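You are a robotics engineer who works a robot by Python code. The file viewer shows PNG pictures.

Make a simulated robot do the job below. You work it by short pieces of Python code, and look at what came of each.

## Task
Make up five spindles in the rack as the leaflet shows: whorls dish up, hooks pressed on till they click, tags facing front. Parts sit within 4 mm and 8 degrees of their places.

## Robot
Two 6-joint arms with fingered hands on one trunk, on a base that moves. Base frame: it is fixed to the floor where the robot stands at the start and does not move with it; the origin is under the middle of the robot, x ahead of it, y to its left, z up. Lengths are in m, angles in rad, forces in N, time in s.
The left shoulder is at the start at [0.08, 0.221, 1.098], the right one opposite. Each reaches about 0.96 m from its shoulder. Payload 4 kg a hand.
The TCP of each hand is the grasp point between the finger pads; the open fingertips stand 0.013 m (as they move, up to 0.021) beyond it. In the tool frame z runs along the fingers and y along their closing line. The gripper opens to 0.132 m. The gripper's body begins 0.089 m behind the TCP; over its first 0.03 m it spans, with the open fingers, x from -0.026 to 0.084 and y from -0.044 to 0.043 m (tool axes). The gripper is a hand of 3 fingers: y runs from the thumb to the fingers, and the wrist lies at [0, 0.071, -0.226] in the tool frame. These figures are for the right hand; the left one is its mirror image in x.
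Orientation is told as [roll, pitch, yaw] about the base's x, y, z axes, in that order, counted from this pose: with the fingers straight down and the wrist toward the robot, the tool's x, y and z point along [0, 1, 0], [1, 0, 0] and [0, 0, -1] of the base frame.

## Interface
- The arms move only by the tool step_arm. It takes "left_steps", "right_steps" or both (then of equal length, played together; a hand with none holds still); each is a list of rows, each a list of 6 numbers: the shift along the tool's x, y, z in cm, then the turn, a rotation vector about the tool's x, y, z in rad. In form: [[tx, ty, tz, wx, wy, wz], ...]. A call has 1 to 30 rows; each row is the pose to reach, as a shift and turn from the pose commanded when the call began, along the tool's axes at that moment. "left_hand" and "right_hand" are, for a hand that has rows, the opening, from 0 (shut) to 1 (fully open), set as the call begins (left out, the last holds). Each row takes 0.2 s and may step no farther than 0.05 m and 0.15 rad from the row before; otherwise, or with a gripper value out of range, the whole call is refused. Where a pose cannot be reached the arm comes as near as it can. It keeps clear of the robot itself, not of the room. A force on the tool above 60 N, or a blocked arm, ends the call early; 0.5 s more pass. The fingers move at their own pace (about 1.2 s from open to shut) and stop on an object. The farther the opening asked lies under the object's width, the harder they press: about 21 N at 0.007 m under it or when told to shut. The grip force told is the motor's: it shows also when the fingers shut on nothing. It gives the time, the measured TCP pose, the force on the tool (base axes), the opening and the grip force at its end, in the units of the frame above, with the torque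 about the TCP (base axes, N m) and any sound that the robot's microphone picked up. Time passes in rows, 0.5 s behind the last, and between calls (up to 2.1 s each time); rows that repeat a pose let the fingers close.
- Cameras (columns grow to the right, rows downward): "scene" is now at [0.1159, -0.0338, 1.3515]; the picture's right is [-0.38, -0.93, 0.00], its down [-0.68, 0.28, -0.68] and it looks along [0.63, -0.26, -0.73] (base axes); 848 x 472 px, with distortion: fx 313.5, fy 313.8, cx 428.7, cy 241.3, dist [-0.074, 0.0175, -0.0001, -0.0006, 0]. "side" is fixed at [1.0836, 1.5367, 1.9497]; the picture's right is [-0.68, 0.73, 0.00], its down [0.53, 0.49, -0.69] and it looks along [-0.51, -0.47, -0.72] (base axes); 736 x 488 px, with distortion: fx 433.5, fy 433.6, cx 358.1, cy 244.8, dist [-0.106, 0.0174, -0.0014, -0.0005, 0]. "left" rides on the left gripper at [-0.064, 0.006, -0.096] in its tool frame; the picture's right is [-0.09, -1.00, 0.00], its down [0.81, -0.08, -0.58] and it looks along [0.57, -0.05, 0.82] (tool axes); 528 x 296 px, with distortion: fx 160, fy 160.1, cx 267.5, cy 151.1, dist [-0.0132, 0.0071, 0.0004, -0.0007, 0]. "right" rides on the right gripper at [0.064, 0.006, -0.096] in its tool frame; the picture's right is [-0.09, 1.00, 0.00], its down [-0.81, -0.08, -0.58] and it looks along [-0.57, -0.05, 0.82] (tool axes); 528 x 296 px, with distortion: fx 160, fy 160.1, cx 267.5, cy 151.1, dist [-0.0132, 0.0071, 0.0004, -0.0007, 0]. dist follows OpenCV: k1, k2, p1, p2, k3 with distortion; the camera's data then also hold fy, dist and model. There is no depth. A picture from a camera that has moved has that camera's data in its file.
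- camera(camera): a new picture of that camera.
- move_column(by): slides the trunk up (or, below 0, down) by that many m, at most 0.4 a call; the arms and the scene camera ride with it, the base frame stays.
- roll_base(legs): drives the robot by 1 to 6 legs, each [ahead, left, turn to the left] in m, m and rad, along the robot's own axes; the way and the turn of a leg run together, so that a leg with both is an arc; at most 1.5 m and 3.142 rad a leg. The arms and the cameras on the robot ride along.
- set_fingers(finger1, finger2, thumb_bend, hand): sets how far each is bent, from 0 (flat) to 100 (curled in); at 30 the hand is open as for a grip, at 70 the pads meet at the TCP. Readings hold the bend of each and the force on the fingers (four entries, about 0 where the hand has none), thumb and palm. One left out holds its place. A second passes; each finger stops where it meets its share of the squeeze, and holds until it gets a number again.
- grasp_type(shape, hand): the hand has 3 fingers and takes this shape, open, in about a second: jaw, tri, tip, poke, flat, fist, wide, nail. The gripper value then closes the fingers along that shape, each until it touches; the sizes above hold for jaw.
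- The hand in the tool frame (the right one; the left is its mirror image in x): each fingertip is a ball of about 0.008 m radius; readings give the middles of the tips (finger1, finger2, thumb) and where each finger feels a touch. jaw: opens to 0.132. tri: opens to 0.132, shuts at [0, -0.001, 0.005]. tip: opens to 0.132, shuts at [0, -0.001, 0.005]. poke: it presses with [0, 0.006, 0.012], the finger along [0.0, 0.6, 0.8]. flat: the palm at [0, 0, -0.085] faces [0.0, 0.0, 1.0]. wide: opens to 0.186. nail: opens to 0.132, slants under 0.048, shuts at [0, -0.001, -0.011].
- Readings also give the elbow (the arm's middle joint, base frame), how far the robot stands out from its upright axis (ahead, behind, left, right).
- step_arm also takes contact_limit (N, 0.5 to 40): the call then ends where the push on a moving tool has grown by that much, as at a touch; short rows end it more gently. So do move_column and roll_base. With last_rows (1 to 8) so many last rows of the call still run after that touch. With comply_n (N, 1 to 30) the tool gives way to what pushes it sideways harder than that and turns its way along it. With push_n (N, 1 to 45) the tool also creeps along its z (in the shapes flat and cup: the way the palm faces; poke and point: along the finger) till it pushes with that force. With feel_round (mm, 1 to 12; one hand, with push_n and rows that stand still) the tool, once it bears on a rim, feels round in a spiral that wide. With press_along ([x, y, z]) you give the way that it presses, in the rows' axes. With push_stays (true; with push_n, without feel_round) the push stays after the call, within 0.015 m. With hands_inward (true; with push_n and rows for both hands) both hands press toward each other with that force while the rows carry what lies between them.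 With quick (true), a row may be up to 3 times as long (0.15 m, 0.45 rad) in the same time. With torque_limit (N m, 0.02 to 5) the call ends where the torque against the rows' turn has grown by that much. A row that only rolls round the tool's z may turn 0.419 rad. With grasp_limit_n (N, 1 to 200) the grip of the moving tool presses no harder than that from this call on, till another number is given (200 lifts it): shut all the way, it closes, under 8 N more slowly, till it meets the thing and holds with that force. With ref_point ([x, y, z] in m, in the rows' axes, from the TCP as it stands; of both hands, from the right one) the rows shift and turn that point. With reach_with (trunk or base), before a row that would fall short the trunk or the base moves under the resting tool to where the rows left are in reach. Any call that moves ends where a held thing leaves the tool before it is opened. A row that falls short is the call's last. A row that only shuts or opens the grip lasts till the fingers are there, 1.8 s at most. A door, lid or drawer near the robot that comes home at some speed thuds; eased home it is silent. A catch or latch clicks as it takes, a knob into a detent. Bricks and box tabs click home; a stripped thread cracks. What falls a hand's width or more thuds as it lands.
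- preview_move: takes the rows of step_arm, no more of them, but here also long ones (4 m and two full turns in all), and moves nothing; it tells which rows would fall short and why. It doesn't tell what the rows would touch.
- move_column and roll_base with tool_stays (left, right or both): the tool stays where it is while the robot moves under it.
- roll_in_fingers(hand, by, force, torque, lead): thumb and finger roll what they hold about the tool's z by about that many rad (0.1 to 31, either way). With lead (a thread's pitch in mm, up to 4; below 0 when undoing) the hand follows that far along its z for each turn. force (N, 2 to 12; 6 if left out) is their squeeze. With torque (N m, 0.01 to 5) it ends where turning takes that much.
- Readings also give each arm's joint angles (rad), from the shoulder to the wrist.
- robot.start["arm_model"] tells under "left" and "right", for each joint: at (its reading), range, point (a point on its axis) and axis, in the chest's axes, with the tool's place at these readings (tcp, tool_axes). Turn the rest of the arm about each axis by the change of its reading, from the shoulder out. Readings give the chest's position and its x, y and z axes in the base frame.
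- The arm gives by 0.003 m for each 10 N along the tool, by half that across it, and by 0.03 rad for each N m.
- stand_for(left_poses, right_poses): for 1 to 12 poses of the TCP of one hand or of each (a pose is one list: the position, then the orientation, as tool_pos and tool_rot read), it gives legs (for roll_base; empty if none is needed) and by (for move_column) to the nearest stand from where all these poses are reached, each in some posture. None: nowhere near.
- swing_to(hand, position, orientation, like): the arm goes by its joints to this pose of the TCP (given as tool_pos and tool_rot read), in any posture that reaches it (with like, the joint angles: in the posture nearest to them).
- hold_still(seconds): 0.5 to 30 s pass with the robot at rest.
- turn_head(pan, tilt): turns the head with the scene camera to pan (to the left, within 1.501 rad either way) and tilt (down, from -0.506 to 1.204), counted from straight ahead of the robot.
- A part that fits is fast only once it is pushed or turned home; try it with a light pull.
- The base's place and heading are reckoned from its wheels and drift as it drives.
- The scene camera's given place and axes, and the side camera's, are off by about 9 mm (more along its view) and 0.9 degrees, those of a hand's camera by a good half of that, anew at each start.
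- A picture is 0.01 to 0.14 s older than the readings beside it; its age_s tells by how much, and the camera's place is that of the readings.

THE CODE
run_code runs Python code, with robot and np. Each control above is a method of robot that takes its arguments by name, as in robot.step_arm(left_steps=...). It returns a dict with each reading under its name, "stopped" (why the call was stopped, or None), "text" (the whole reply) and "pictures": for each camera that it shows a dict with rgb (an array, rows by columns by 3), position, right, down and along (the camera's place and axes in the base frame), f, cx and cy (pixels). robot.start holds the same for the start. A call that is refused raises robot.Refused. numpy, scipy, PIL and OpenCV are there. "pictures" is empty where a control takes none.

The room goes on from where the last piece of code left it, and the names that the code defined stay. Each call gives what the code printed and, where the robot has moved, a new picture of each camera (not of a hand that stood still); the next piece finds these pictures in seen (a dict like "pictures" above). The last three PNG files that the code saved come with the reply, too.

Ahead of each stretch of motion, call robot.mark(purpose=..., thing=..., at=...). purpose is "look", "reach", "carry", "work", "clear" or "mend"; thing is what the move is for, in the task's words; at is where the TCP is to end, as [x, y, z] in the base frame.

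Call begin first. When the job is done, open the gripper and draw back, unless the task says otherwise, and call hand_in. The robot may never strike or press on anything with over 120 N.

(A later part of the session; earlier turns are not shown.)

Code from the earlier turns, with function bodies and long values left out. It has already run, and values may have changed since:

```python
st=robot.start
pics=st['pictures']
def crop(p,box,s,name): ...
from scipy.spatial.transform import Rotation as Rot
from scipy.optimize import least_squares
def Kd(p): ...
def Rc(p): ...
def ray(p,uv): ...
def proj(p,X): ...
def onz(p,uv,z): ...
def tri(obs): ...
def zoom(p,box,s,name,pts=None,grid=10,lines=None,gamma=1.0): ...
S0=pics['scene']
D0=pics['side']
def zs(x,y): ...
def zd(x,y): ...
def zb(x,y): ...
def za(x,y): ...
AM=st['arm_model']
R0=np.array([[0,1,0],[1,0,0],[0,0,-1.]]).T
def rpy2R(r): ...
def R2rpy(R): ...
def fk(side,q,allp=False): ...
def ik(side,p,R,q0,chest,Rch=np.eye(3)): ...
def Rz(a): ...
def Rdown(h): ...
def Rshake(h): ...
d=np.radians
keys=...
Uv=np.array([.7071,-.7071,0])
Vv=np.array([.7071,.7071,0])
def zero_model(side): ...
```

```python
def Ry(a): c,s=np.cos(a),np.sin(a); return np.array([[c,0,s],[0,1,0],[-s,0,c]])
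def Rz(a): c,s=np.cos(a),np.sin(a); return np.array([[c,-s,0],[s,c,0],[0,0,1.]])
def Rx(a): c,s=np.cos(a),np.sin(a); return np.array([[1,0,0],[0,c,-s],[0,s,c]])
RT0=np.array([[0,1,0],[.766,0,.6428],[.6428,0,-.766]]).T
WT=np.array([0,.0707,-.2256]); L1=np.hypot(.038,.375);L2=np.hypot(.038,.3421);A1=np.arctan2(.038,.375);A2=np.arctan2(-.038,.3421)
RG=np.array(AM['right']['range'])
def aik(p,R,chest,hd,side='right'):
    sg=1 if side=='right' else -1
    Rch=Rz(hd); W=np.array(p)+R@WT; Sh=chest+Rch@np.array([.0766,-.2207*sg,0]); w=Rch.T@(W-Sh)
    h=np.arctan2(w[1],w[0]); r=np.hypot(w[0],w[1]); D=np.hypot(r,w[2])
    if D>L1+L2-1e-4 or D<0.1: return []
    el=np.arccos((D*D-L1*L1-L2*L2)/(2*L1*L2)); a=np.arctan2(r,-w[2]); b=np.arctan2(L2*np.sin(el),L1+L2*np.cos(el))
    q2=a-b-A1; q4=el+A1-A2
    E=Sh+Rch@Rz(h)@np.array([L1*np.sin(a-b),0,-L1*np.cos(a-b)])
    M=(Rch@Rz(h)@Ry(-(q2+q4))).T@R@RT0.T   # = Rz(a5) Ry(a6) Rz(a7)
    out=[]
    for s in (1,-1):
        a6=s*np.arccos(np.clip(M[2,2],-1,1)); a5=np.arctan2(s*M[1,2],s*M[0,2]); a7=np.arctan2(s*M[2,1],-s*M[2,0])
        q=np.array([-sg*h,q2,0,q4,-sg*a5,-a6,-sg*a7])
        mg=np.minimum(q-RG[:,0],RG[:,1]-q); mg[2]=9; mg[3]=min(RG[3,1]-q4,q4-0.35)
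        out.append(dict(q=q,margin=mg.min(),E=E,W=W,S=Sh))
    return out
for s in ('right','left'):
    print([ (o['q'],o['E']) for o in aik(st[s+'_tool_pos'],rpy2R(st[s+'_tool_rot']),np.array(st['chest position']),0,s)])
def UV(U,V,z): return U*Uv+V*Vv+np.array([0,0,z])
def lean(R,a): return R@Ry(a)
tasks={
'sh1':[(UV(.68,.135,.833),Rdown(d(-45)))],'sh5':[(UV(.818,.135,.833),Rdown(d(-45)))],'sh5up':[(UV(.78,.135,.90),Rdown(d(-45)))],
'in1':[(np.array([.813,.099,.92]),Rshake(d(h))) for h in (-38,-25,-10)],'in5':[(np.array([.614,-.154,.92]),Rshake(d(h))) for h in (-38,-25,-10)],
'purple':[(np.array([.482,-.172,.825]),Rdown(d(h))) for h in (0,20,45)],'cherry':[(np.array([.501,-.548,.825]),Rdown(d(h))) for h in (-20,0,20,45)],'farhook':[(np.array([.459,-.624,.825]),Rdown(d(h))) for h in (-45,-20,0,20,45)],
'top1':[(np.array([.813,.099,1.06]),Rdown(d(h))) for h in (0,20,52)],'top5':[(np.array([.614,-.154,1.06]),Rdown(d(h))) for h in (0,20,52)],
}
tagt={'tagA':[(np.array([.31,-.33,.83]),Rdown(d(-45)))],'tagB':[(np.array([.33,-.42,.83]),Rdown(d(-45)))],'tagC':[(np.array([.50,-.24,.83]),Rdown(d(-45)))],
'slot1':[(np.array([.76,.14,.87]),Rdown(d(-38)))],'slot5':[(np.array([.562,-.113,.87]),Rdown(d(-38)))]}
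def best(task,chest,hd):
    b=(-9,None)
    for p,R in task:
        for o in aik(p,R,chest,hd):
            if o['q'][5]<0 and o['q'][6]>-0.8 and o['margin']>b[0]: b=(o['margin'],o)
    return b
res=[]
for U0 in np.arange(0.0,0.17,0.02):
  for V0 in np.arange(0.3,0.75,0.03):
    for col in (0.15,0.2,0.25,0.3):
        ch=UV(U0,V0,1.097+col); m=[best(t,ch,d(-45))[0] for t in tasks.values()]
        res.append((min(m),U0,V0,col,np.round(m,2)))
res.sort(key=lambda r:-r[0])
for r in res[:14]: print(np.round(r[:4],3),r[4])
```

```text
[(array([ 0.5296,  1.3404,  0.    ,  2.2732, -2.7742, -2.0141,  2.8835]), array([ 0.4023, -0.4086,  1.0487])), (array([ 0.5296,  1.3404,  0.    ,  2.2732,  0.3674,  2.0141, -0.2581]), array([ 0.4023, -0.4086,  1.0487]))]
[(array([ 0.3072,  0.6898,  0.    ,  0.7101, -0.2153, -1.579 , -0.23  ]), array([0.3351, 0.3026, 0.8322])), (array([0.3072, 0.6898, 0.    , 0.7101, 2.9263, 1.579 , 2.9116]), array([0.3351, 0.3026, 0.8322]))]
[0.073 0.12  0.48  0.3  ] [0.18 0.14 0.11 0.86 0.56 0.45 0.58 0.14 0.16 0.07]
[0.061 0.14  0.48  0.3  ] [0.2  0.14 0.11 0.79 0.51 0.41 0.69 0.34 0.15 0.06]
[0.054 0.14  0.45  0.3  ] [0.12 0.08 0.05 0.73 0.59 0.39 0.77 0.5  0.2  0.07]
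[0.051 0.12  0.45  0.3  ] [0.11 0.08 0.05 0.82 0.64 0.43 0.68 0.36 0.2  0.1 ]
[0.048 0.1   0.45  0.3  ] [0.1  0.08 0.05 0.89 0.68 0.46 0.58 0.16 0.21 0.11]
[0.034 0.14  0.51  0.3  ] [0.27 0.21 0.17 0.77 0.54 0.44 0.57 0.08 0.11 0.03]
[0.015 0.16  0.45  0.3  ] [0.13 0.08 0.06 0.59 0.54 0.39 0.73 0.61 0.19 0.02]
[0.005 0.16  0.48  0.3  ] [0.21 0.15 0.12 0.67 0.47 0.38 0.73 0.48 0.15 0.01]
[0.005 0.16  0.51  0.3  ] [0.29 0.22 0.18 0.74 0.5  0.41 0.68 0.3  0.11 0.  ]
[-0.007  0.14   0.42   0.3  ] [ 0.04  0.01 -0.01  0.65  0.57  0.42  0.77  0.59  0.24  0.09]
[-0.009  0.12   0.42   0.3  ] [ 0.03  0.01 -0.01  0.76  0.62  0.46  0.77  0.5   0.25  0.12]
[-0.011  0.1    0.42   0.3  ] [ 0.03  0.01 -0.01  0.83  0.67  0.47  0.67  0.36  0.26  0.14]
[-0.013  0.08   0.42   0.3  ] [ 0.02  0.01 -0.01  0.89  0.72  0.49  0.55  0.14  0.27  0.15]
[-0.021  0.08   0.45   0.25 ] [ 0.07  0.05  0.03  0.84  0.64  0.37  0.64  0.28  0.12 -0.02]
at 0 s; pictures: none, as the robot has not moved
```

```python
for U0,V0,col in [(0.13,0.49,0.3),(0.12,0.6,0.3),(0.12,0.7,0.25),(0.1,0.8,0.22)]:
  ch=UV(U0,V0,1.097+col)
  for ln in (0,-15,-25,-35,15):
    s=''
    for k,t in tagt.items():
        p,R=t[0]; R=R@Ry(d(ln)); m,o=best([(p,R)],ch,d(-45)); s+=' %s %.2f'%(k,m)
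    print(U0,V0,col,'lean',ln,'z',np.round(R[:,2]@Vv,2),s)
ch=UV(.13,.49,1.397)
for tl in (0,10,20):
  for k in ('sh1','sh5','sh5up'):
    p,R=tasks[k][0]; R=R@Rx(d(tl)); m,o=best([(p,R)],ch,d(-45)); print(tl,k,round(R[:,2]@Uv,2),round(m,2),o['q'],np.round([o['E']@Uv,o['E']@Vv,o['E'][2]],2))
for col in (.3,.38):
  ch=UV(.13,.49,1.097+col)
  for k,t in tasks.items():
    m,o=best(t,ch,d(-45)); print(col,k,round(m,2),None if o is None else (o['q'],np.round([o['E']@Uv,o['E']@Vv,o['E'][2]],2)))
```

```text
0.13 0.49 0.3 lean 0 z 0.0  tagA 0.61 tagB 0.67 tagC 0.23 slot1 -9.00 slot5 -9.00
0.13 0.49 0.3 lean -15 z 0.26  tagA 0.42 tagB 0.52 tagC 0.34 slot1 -9.00 slot5 0.01
0.13 0.49 0.3 lean -25 z 0.42  tagA 0.32 tagB 0.44 tagC 0.36 slot1 -9.00 slot5 0.11
0.13 0.49 0.3 lean -35 z 0.57  tagA 0.25 tagB 0.39 tagC 0.37 slot1 -9.00 slot5 0.18
0.13 0.49 0.3 lean 15 z -0.26  tagA 0.56 tagB 0.79 tagC 0.03 slot1 -9.00 slot5 -9.00
0.12 0.6 0.3 lean 0 z 0.0  tagA 0.57 tagB 0.69 tagC 0.54 slot1 -9.00 slot5 0.30
0.12 0.6 0.3 lean -15 z 0.26  tagA 0.42 tagB 0.58 tagC 0.54 slot1 -9.00 slot5 0.38
0.12 0.6 0.3 lean -25 z 0.42  tagA 0.35 tagB 0.34 tagC 0.52 slot1 -9.00 slot5 0.38
0.12 0.6 0.3 lean -35 z 0.57  tagA 0.31 tagB -9.00 tagC 0.44 slot1 -9.00 slot5 0.36
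0.12 0.6 0.3 lean 15 z -0.26  tagA 0.78 tagB 0.87 tagC 0.48 slot1 -9.00 slot5 0.13
0.12 0.7 0.25 lean 0 z 0.0  tagA 0.49 tagB 0.62 tagC 0.57 slot1 -9.00 slot5 0.29
0.12 0.7 0.25 lean -15 z 0.26  tagA 0.39 tagB -9.00 tagC 0.42 slot1 -9.00 slot5 0.31
0.12 0.7 0.25 lean -25 z 0.42  tagA 0.36 tagB -9.00 tagC 0.35 slot1 -9.00 slot5 0.22
0.12 0.7 0.25 lean -35 z 0.57  tagA -9.00 tagB -9.00 tagC 0.30 slot1 -9.00 slot5 0.16
0.12 0.7 0.25 lean 15 z -0.26  tagA 0.66 tagB 0.79 tagC 0.59 slot1 -9.00 slot5 0.22
0.1 0.8 0.22 lean 0 z 0.0  tagA 0.54 tagB -9.00 tagC 0.51 slot1 -9.00 slot5 0.32
0.1 0.8 0.22 lean -15 z 0.26  tagA -9.00 tagB -9.00 tagC 0.40 slot1 -0.12 slot5 0.18
0.1 0.8 0.22 lean -25 z 0.42  tagA -9.00 tagB -9.00 tagC 0.34 slot1 -0.05 slot5 0.12
0.1 0.8 0.22 lean -35 z 0.57  tagA -9.00 tagB -9.00 tagC 0.31 slot1 -0.01 slot5 0.08
0.1 0.8 0.22 lean 15 z -0.26  tagA 0.66 tagB 0.31 tagC 0.68 slot1 -9.00 slot5 0.33
0 sh1 0.0 0.21 [ 0.3219  0.1171  0.      1.6503  0.2295 -1.1059  2.7871] [0.28 0.24 1.03]
0 sh5 0.0 0.17 [ 0.2435  0.503   0.      1.0965  0.1952 -0.9253  2.8352] [0.41 0.22 1.09]
0 sh5up 0.0 0.13 [ 0.2611  0.4006  0.      1.4534  0.1805 -1.1785  2.8701] [0.38 0.22 1.07]
10 sh1 0.17 0.3 [ 0.3529  0.0185  0.      1.7214  0.3375 -0.9268  2.7015] [0.25 0.25 1.02]
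10 sh5 0.17 0.23 [ 0.2611  0.3869  0.      1.2331  0.2837 -0.7847  2.768 ] [0.38 0.22 1.06]
10 sh5up 0.17 0.18 [ 0.2814  0.2934  0.      1.5658  0.2522 -1.0208  2.824 ] [0.35 0.23 1.05]
20 sh1 0.34 0.45 [ 0.3867 -0.0694  0.      1.7524  0.508  -0.7362  2.5494] [0.22 0.26 1.02]
20 sh5 0.34 0.36 [ 0.2796  0.2899  0.      1.311   0.4273 -0.6146  2.6428] [0.34 0.23 1.05]
20 sh5up 0.34 0.26 [ 0.3029  0.195   0.      1.6362  0.3554 -0.8365  2.7429] [0.31 0.24 1.04]
0.3 sh1 0.21 (array([ 0.3219,  0.1171,  0.    ,  1.6503,  0.2295, -1.1059,  2.7871]), array([0.28, 0.24, 1.03]))
0.3 sh5 0.17 (array([ 0.2435,  0.503 ,  0.    ,  1.0965,  0.1952, -0.9253,  2.8352]), array([0.41, 0.22, 1.09]))
0.3 sh5up 0.13 (array([ 0.2611,  0.4006,  0.    ,  1.4534,  0.1805, -1.1785,  2.8701]), array([0.38, 0.22, 1.07]))
0.3 in1 0.83 (array([-0.8851, -0.3233,  0.    ,  1.6814,  2.0083, -0.4714, -0.4835]), array([0.15, 0.2 , 1.03]))
0.3 in5 0.54 (array([ 0.3314, -0.6076,  0.    ,  1.8464,  1.715 , -1.176 , -0.3609]), array([0.03, 0.33, 1.07]))
0.3 purple 0.44 (array([ 0.4525, -0.4113,  0.    ,  2.1291,  0.6565, -1.4751,  1.9213]), array([0.1 , 0.32, 1.04]))
0.3 cherry 0.6 (array([ 0.6145,  0.5771,  0.    ,  0.9502,  0.6386, -1.2106,  1.9567]), array([0.4 , 0.13, 1.1 ]))
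0.3 farhook 0.17 (array([ 0.6687,  0.8138,  0.    ,  0.5223,  0.5656, -0.8384,  2.1959]), array([0.44, 0.08, 1.17]))
0.3 top1 0.14 (array([-0.783 ,  0.3721,  0.    ,  2.0184,  0.5591, -1.8657,  2.5435]), array([0.33, 0.39, 1.06]))
0.3 top5 0.06 (array([-0.0209,  0.0629,  0.    ,  2.4768,  0.4992, -1.9484,  2.7063]), array([0.27, 0.27, 1.03]))
0.38 sh1 0.28 (array([ 0.3219,  0.124 ,  0.    ,  1.4088,  0.2674, -0.8783,  2.7183]), array([0.29, 0.24, 1.11]))
0.38 sh5 0.26 (array([ 0.2435,  0.5767,  0.    ,  0.7338,  0.2612, -0.6435,  2.7429]), array([0.44, 0.21, 1.18]))
0.38 sh5up 0.18 (array([ 0.2611,  0.3867,  0.    ,  1.2412,  0.2044, -0.9566,  2.8208]), array([0.38, 0.22, 1.14]))
0.38 in1 -9 None
0.38 in5 0.66 (array([ 0.3314, -0.4965,  0.    ,  1.5247,  1.7968, -1.2149, -0.5834]), array([0.07, 0.32, 1.13]))
0.38 purple 0.68 (array([ 0.4525, -0.3944,  0.    ,  1.8841,  0.6831, -1.296 ,  1.7774]), array([0.11, 0.32, 1.12]))
0.38 cherry 0.07 (array([ 0.6145,  0.732 ,  0.    ,  0.4233,  0.773 , -0.9255,  1.6821]), array([0.43, 0.11, 1.22]))
0.38 farhook -9 None
0.38 top1 0.33 (array([-0.783 ,  0.2499,  0.    ,  1.9234,  0.5358, -1.68  ,  2.4282]), array([0.3 , 0.36, 1.12]))
0.38 top5 0.2 (array([-0.0209, -0.11  ,  0.    ,  2.3606,  0.4648, -1.6918,  2.5684]), array([0.2 , 0.27, 1.1 ]))
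at 0 s; pictures: none, as the robot has not moved
```

```python
LOG=[]; last=dict(st)
def upd(r,tag=''):
    global last
    last={**last,**r}; LOG.append((tag,r)); return r
def pose(side='right'): return np.array(last[side+'_tool_pos']),rpy2R(last[side+'_tool_rot'])
def chest(): return np.array(last['chest position']),last['robot x, y, heading'][2]
def fkw(side,q):
    c,h=chest(); T,R,P=fk(side,q,True); Rh=Rz(h); return Rh@T+c,Rh@R,P@Rh.T+c
def brief(r=None,side='right'):
    r=r or last
    print('t',r['clock'],'stop',r['stopped'],'pos',r[side+'_tool_pos'],'rot',r[side+'_tool_rot'],'F',r[side+'_force'],'T',r[side+'_wrist_torque'],'gap',r[side+'_finger_gap'],'grip',r[side+'_grip_force'],'q',r[side+'_joint angles'])
qL=[0.95,0.05,0,1.3,-0.1,-1.6,-0.24]
T,R,P=fkw('left',qL); print(T,R2rpy(R),P[3],P[5])
robot.mark(purpose='clear',thing='left arm, out of the way of the table',at=T.tolist())
r=upd(robot.swing_to(hand='left',position=T.tolist(),orientation=R2rpy(R).tolist(),like=qL)); brief(r,'left')
goal=UV(.12,.485,0)[:2]; th=d(-45)
Vm=np.array([[np.sin(th),-(1-np.cos(th))],[1-np.cos(th),np.sin(th)]])/th
al=np.linalg.solve(Vm,goal-np.array(last['robot x, y, heading'][:2])); print(al)
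print(r['text'])
```

```text
[0.322  0.5584 0.3795] [ 0.0372 -0.4336  0.6799] [0.1138 0.2679 0.7251] [0.3034 0.5326 0.6137]
t 2.0 stop None pos [0.3223, 0.5585, 0.3794] rot [0.036, -0.43, 0.681] F [0.3, 0.0, -0.1] T [0.02, -0.02, -0.02] gap 0.132 grip 0.1 q [0.951, 0.054, 0.0, 1.297, -0.096, -1.602, -0.241]
[0.3037 0.4113]
clock: 2.0
left_tool_pos: [0.3223, 0.5585, 0.3794]
left_tool_rot: [0.036, -0.43, 0.681]
left_force: [0.3, 0.0, -0.1]
left_wrist_torque: [0.02, -0.02, -0.02]
left_finger_gap: 0.132
left_grip_force: 0.1
left_shape: jaw
left_bend: [30.0, 30.0, 30.0]
left_finger forces: [0.1, 0.1, 0.0, 0.0, 0.0, 0.0]
left_fingertips: [[-0.0118, 0.0742, 0.0048], [0.0121, 0.0742, 0.005], [0.0003, -0.0748, 0.0041]]
left_joint angles: [0.951, 0.054, 0.0, 1.297, -0.096, -1.602, -0.241]
left_elbow: [0.1146, 0.2696, 0.7227]
right_tool_pos: [0.2265, -0.3466, 1.1451]
right_tool_rot: [0.001, 0.002, 0.0]
right_force: [0.1, 0.5, 0.5]
right_wrist_torque: [-0.01, -0.01, -0.02]
right_finger_gap: 0.1317
right_grip_force: 0.1
right_shape: jaw
right_bend: [30.0, 30.0, 30.0]
right_finger forces: [0.1, 0.0, 0.0, 0.0, 0.1, 0.0]
right_fingertips: [[0.0121, 0.0737, 0.0051], [-0.0117, 0.0743, 0.0052], [-0.0009, -0.0744, 0.0039]]
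right_joint angles: [0.522, 1.344, 0.0, 2.276, 0.363, 2.007, -0.255]
right_elbow: [0.4023, -0.4069, 1.0517]
trunk travel left (down, up): [-0.35, 0.49]
robot x, y, heading: [0.001, 0.001, -0.0]
stands out: [0.489, 0.29, 0.624, 0.483]
chest position: [0.0005, -0.0001, 1.0978]
chest axes: [[1.0, -0.0001, -0.002], [0.0001, 1.0, 0.0], [0.002, 0.0, 1.0]]
head pan, tilt: [-0.389, 0.822]
at 2 s; pictures: scene, left, side
```

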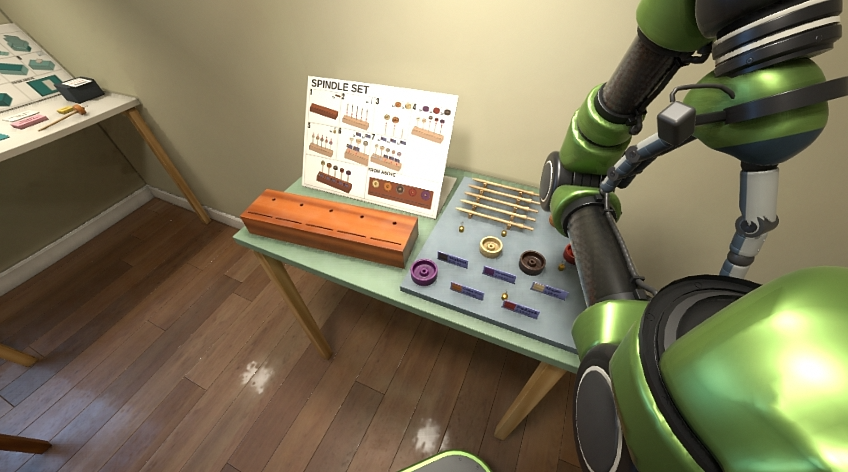

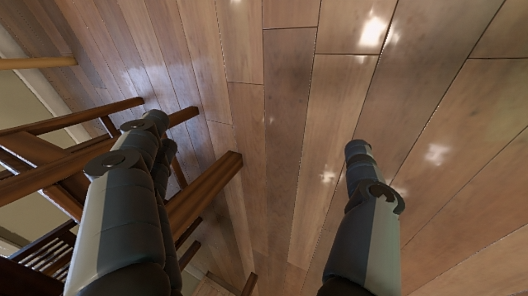

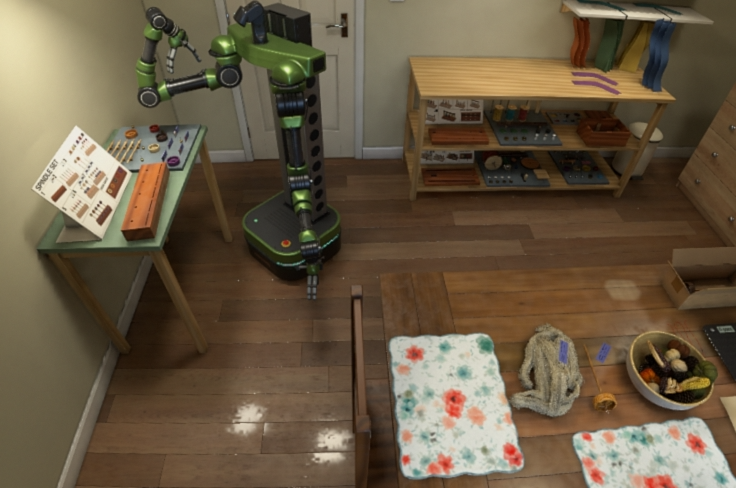

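```python
L=seen['left']
for uv in [(237,155),(197,110),(143,100),(253,275),(77,62)]: print(uv,onz(L,uv,0))
print(onz(D0,(381,274),0.75),onz(D0,(620,268),0.75),onz(D0,(357,290),0.95),onz(D0,(357,290),0.85))
for uv in [(150,187),(240,222)]: X=onz(S0,uv,0.0); print('wall',X,X@Uv)
for uv in [(100,385),(65,470)]: X=onz(D0,uv,0.08); print('wall',X,X@Uv)
for t in np.linspace(0.01,1,7):
    a=th*t; Vt=np.array([[np.sin(a),-(1-np.cos(a))],[1-np.cos(a),np.sin(a)]])/th
    b=Vt@al; print(np.round(b,2),np.round(b+Rz(a)[:2,:2]@[.32,.56],2),np.round(b+Rz(a)[:2,:2]@[-.29,.22],2))
```

```text
(237, 155) [0.2996 1.0398 0.    ]
(197, 110) [0.5524 1.0366 0.    ]
(143, 100) [ 0.8052  1.2926 -0.    ]
(253, 275) [-0.7027  2.0514  0.    ]
(77, 62) [1.2304 1.508  0.    ]
[0.292  0.9126 0.75  ] [-0.3451  1.5636  0.75  ] [0.5173 1.0052 0.95  ] [0.4607 0.9521 0.85  ]
wall [2.5649 1.1984 0.    ] 0.9662216429372373
wall [1.8837 0.5419 0.    ] 0.9487807067412183
wall [1.2793 0.0486 0.08  ] 0.8702514461625854
wall [1.5738 0.3093 0.08  ] 0.8941825484911236
[0. 0.] [0.33 0.56] [-0.29  0.23]
[0.06 0.07] [0.45 0.58] [-0.2   0.33]
[0.12 0.12] [0.58 0.58] [-0.1   0.41]
[0.19 0.17] [0.7  0.57] [0.01 0.49]
[0.27 0.21] [0.82 0.53] [0.12 0.55]
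[0.34 0.24] [0.94 0.49] [0.25 0.59]
[0.43 0.26] [1.05 0.43] [0.38 0.62]
at 2 s; pictures: none, as the robot has not moved
```

```python
robot.mark(purpose='reach',thing='stand in front of the rack and the parts',at=[0.34,-0.15,1.145])
r=upd(robot.roll_base(legs=[[float(al[0]),float(al[1]),float(th)]])); brief(r); print(r['robot x, y, heading'],r['chest position'])
r=upd(robot.turn_head(pan=-0.15,tilt=0.85)); print(r['pictures'].keys())
S1=robot.camera(camera='scene'); print(S1.keys())
```

```text
t 5.4 stop None pos [0.3442, -0.156, 1.1454] rot [0.001, 0.005, -0.777] F [-0.1, -0.6, -0.3] T [0.01, 0.05, 0.02] gap 0.1317 grip 0.0 q [0.522, 1.344, 0.0, 2.276, 0.363, 2.007, -0.255]
[0.4219, 0.251, -0.773] [0.4252, 0.2497, 1.0983]
dict_keys([])
dict_keys(['stopped', 'text', 'taken', 'pictures'])
at 7 s; pictures: scene, right, left, side
```

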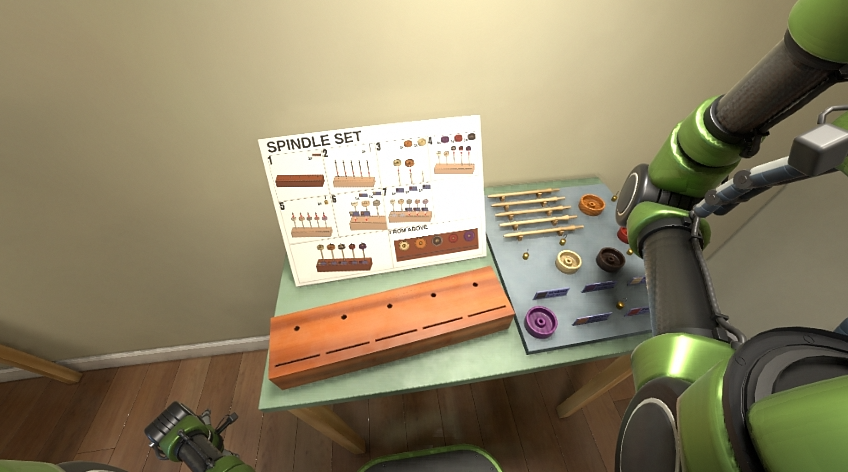

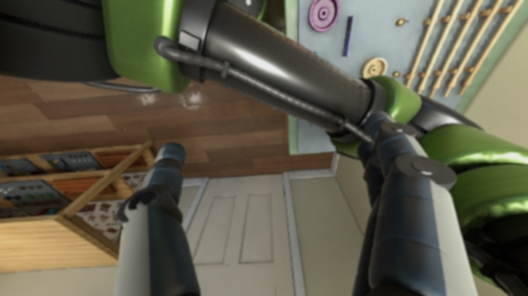

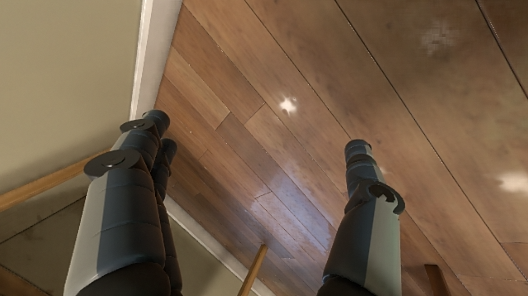

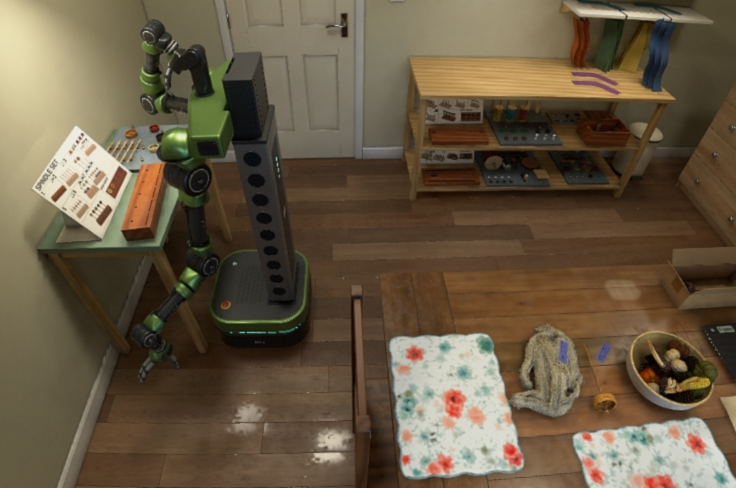

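```python
def snap(cam,n=1):
    ps=[robot.camera(camera=cam)['pictures'][cam] for i in range(n)]
    p=dict(ps[-1]); 
    p['rgb']=np.clip(np.mean([q['rgb'].astype(float) for q in ps],0)+.5,0,255).astype(np.uint8)
    p['all']=ps
    return p
S1=snap('scene',4)
print([ (q['position'],q['along']) for q in S1['all']], [np.abs(q['rgb'].astype(int)-S1['rgb']).mean() for q in S1['all']])
R1=snap('right',4)
zoom(S1,(255,110,490,292),6,'a.png',grid=0,gamma=1.4)
zoom(S1,(335,180,445,236),13,'b.png',grid=0,gamma=1.4)
zoom(S1,(305,220,485,280),8,'c.png',grid=0,gamma=1.0)
```

```text
[(array([0.4992, 0.1589, 1.3491]), array([ 0.3942, -0.5274, -0.7526])), (array([0.4992, 0.1589, 1.3491]), array([ 0.3942, -0.5274, -0.7526])), (array([0.4992, 0.1589, 1.3491]), array([ 0.3942, -0.5274, -0.7526])), (array([0.4992, 0.1589, 1.3491]), array([ 0.3942, -0.5274, -0.7526]))] [np.float64(0.5259675474363075), np.float64(0.5252196927299861), np.float64(0.527484909657819), np.float64(0.5269360942330242)]
at 7 s; pictures: a.png, b.png, c.png
```

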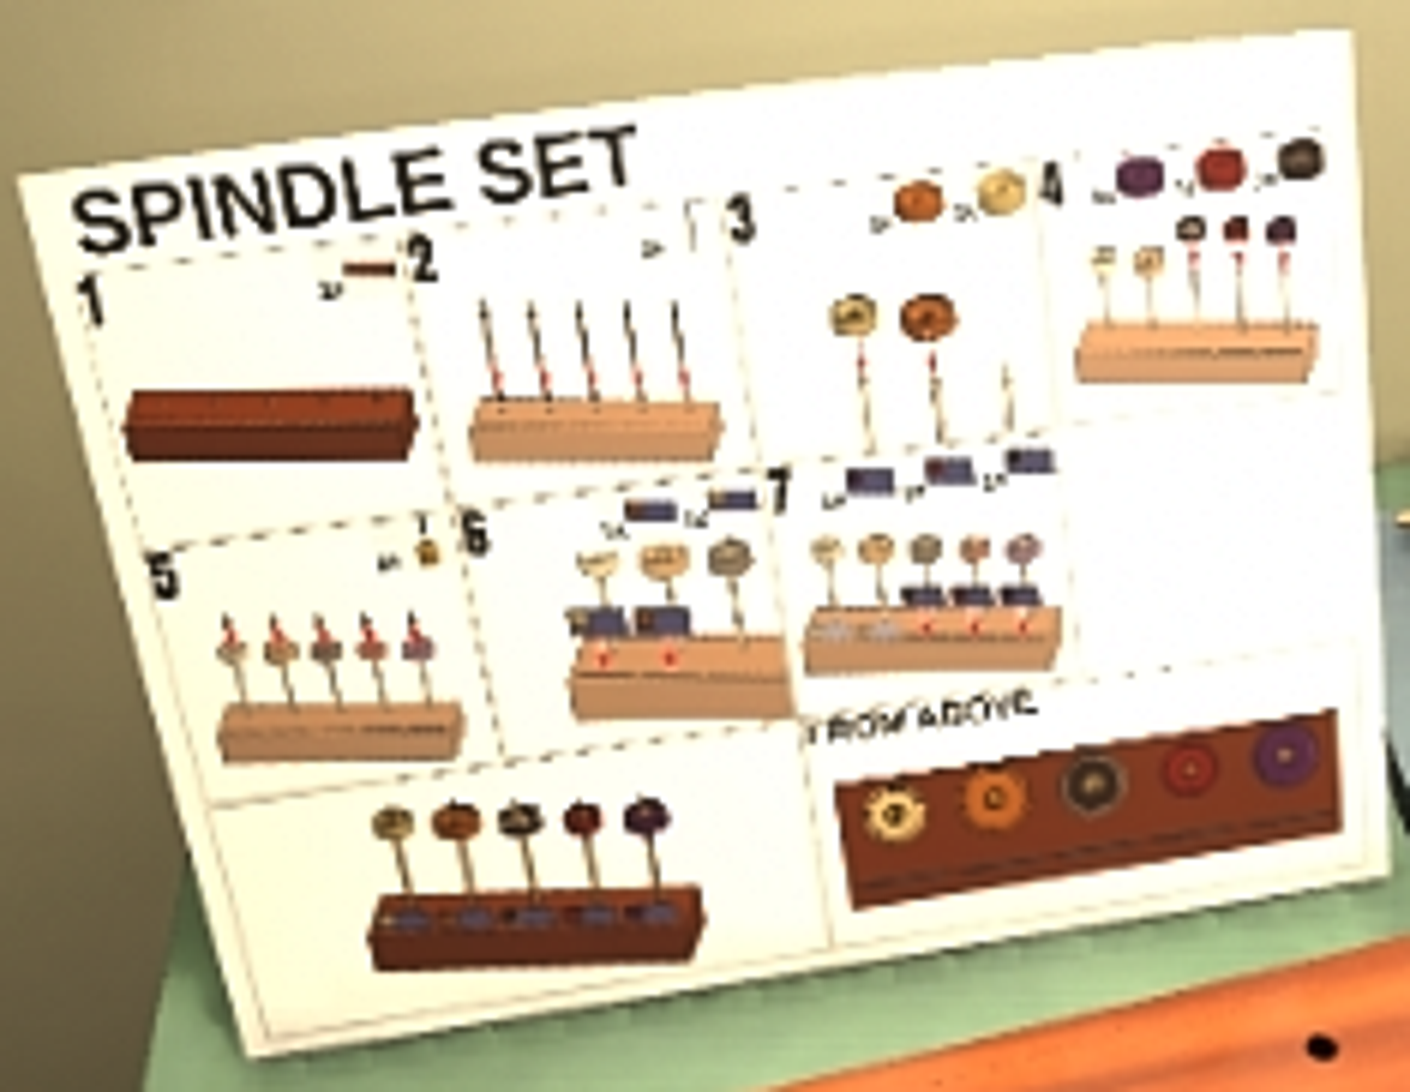

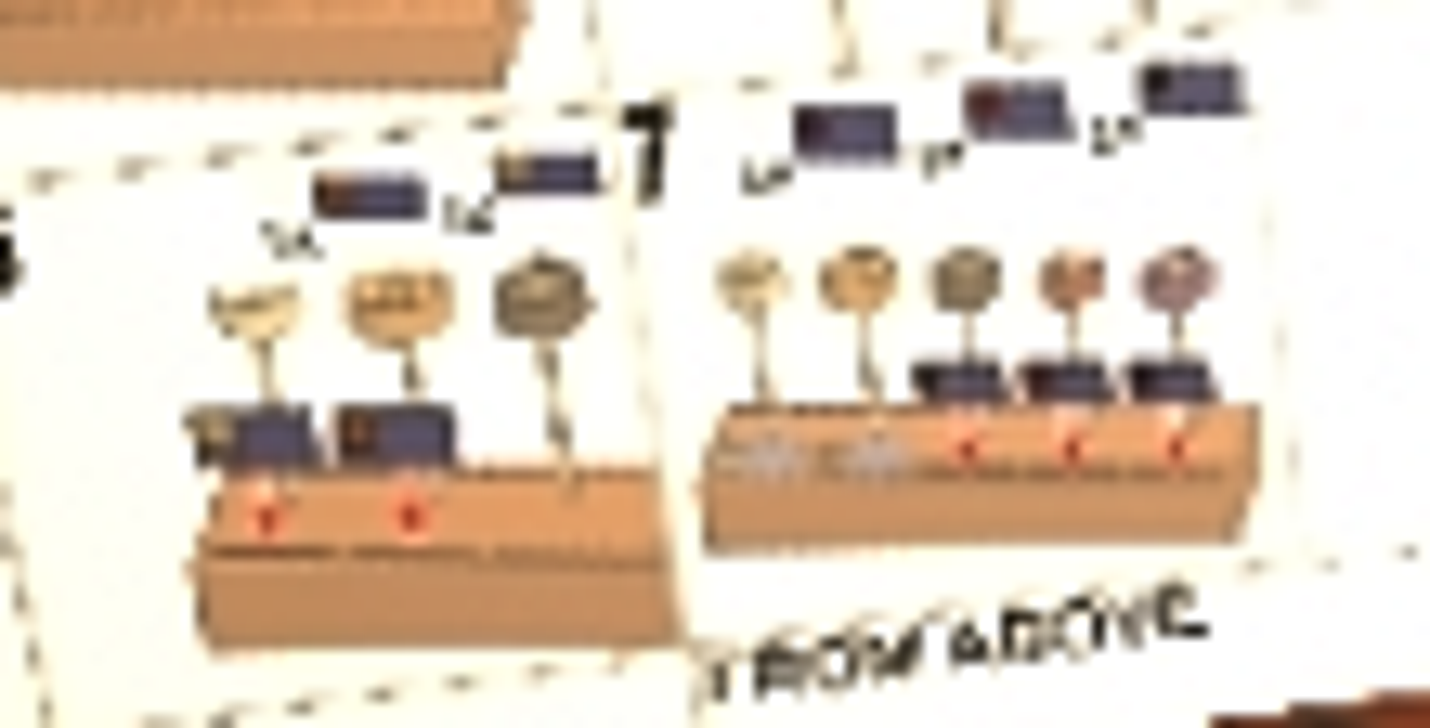

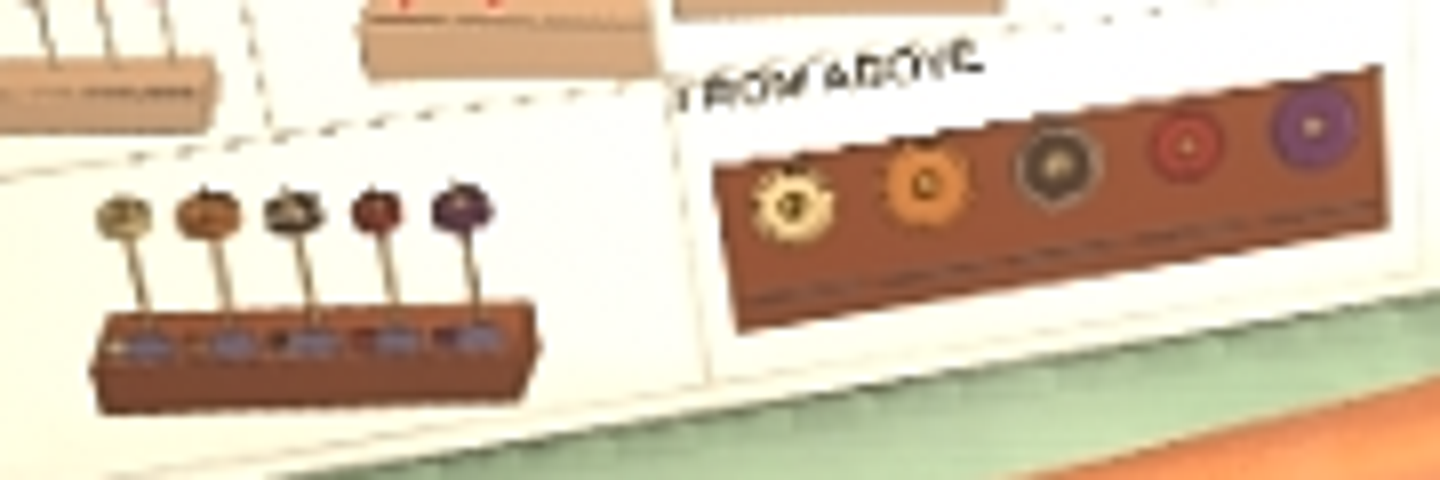

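```python
zoom(S1,(480,175,660,345),7,'a.png')
zoom(S1,(260,255,525,400),5.5,'b.png')
c,h=chest(); c=c+[0,0,.3]
q0=np.array(last['right_joint angles'])
pT=UV(.64,.135,.96); RT=Rdown(d(-45))@Rx(d(10))
m,o=best([(pT,RT)],c,h); q1=o['q']; print(m,q1)
for t in np.linspace(0,1,11):
    q=q0+(q1-q0)*t; T,R,P=fk('right',q,True); T=Rz(h)@T+c; E=Rz(h)@P[3]+c; W=Rz(h)@P[5]+c
    print(round(t,1),np.round([T@Uv,T@Vv,T[2]],2),np.round([W@Uv,W@Vv,W[2]],2),np.round([E@Uv,E@Vv,E[2]],2))
```

```text
0.17510065035172273 [ 0.369   0.0016  0.      2.1195  0.2819 -1.2915  2.8269]
0.0 [0.35 0.13 1.45] [0.42 0.13 1.67] [0.53 0.07 1.35]
0.1 [0.29 0.12 1.47] [0.46 0.12 1.64] [0.52 0.08 1.3 ]
0.2 [0.27 0.1  1.53] [0.49 0.11 1.6 ] [0.51 0.1  1.25]
0.3 [0.29 0.07 1.6 ] [0.52 0.1  1.55] [0.49 0.11 1.21]
0.4 [0.37 0.03 1.66] [0.54 0.09 1.5 ] [0.47 0.13 1.17]
0.5 [ 0.5  -0.01  1.66] [0.56 0.09 1.45] [0.44 0.15 1.13]
0.6 [ 0.63 -0.03  1.58] [0.57 0.1  1.39] [0.41 0.17 1.1 ]
0.7 [ 0.74 -0.03  1.44] [0.57 0.1  1.34] [0.37 0.19 1.07]
0.8 [0.78 0.   1.27] [0.57 0.11 1.28] [0.33 0.21 1.05]
0.9 [0.74 0.06 1.09] [0.55 0.12 1.22] [0.29 0.23 1.03]
1.0 [0.64 0.14 0.96] [0.53 0.14 1.17] [0.24 0.24 1.02]
at 7 s; pictures: a.png, b.png
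```

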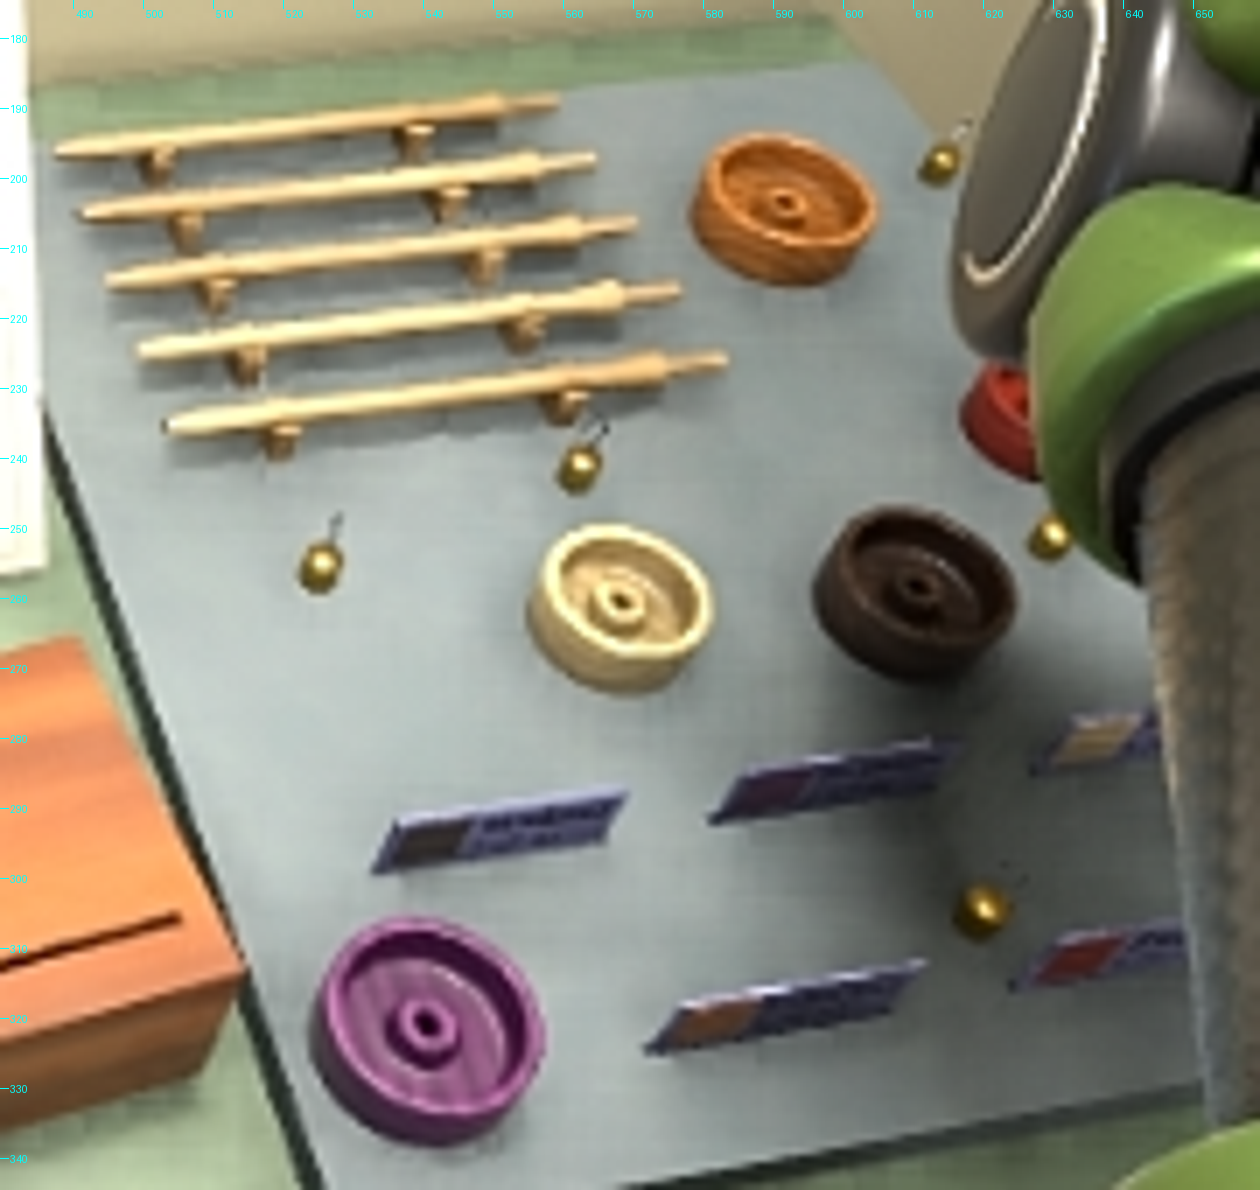

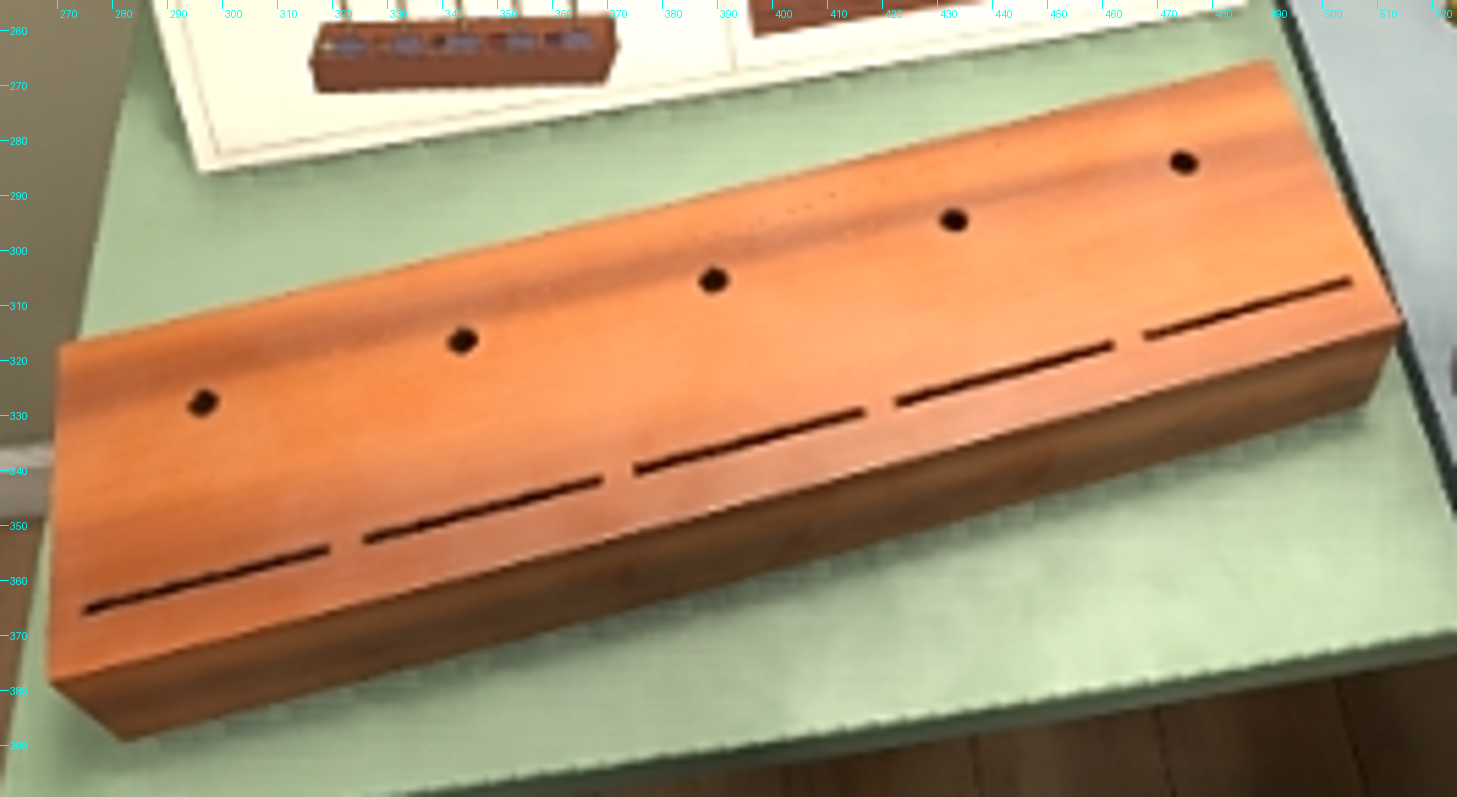

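```python
pT=UV(.56,.12,.99); RT=Rdown(d(-45))@Rx(d(10))
robot.mark(purpose='reach',thing='first shaft',at=pT.tolist())
r=upd(robot.move_column(by=0.3)); brief(r); print(r['chest position'])
c,h=chest(); m,o=best([(pT,RT)],c,h); q1=o['q']; print(m,q1)
try:
    r=upd(robot.swing_to(hand='right',position=pT.tolist(),orientation=R2rpy(RT).tolist(),like=q1.tolist())); brief(r)
except robot.Refused as e: print('refused',e)
```

```text
t 10.8 stop None pos [0.3445, -0.1555, 1.4444] rot [0.001, 0.005, -0.777] F [0.6, 0.9, -0.1] T [-0.02, -0.04, -0.02] gap 0.1317 grip 0.1 q [0.522, 1.347, 0.0, 2.272, 0.363, 2.007, -0.255]
[0.4265, 0.2483, 1.397]
0.20245523525903275 [ 0.5221 -0.1327  0.      2.3632  0.3868 -1.4359  2.7419]
t 17.4 stop None pos [0.4816, -0.3113, 0.9894] rot [0.004, 0.176, 2.36] F [-0.2, 0.2, -0.3] T [0.02, -0.02, 0.03] gap 0.1317 grip 0.0 q [0.518, -0.133, 0.0, 2.365, 0.389, -1.436, 2.738]
at 17 s; pictures: scene, right, left, side
```

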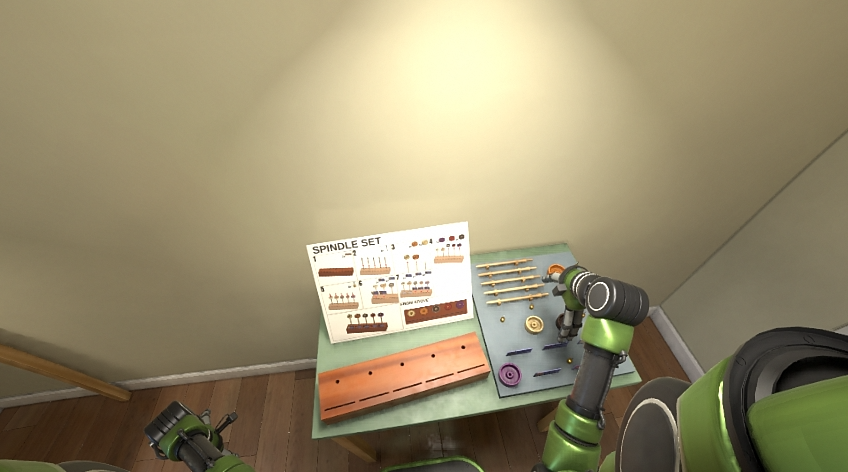

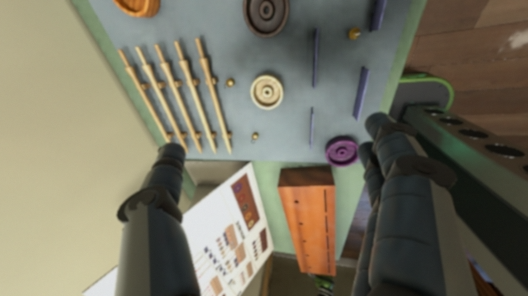

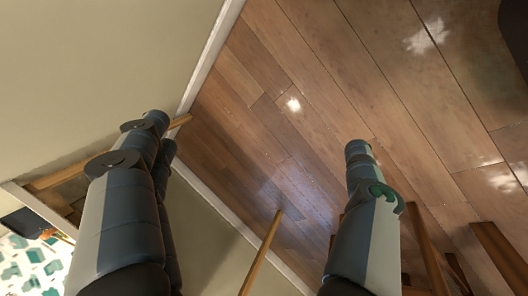

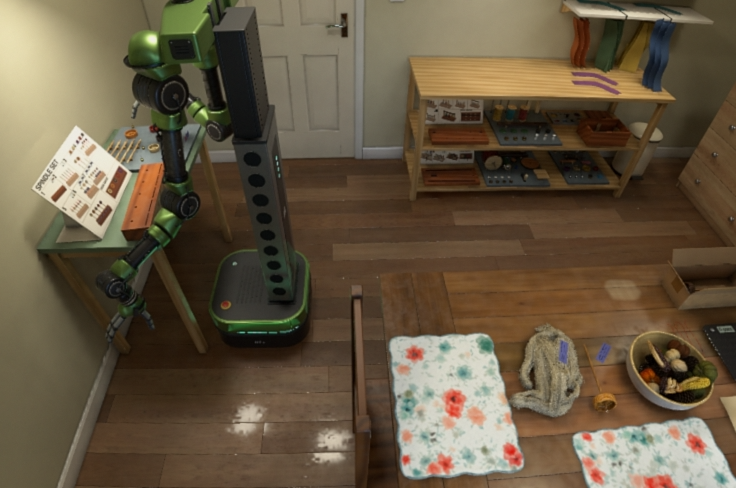

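```python
VIEWS={}
def take(name,cam='right',n=4):
    p=snap(cam,n); p.pop('all'); p['cam']=cam; p['tool']=pose(); p['tips']=last['right_fingertips']; p['gap']=last['right_finger_gap']; VIEWS[name]=p; return p
R2=take('R2'); S2=take('S2','scene')
S1['cam']='scene';VIEWS['S1']=S1; R1['cam']='right'; R1['tool']=(np.array(LOG[2][1]['right_tool_pos']),rpy2R(LOG[2][1]['right_tool_rot'])); VIEWS['R1']=R1
for p in (R1,R2):
    t,R=p['tool']; print(R.T@(p['position']-t)); print((R.T@Rc(p)).T)
t,R=np.array(st['right_tool_pos']),rpy2R(st['right_tool_rot']); p=pics['right'];print(R.T@(p['position']-t)); print((R.T@Rc(p)).T)
zoom(R2,(100,0,270,170),7,'a.png')
zoom(R2,(240,0,410,280),5,'b.png')
zoom(S2,(420,240,640,410),6.5,'c.png')
```

```text
[ 0.066   0.0057 -0.0969]
[[-0.0914  0.9958 -0.0005]
 [-0.8143 -0.0751 -0.5756]
 [-0.5733 -0.0522  0.8177]]
[ 0.0641  0.0062 -0.0972]
[[-0.0923  0.9957  0.001 ]
 [-0.8137 -0.0748 -0.5765]
 [-0.574  -0.054   0.8171]]
[ 0.0658  0.0079 -0.0975]
[[-0.0928  0.9957  0.0018]
 [-0.8135 -0.0748 -0.5768]
 [-0.5742 -0.0549  0.8169]]
at 17 s; pictures: a.png, b.png, c.png
```

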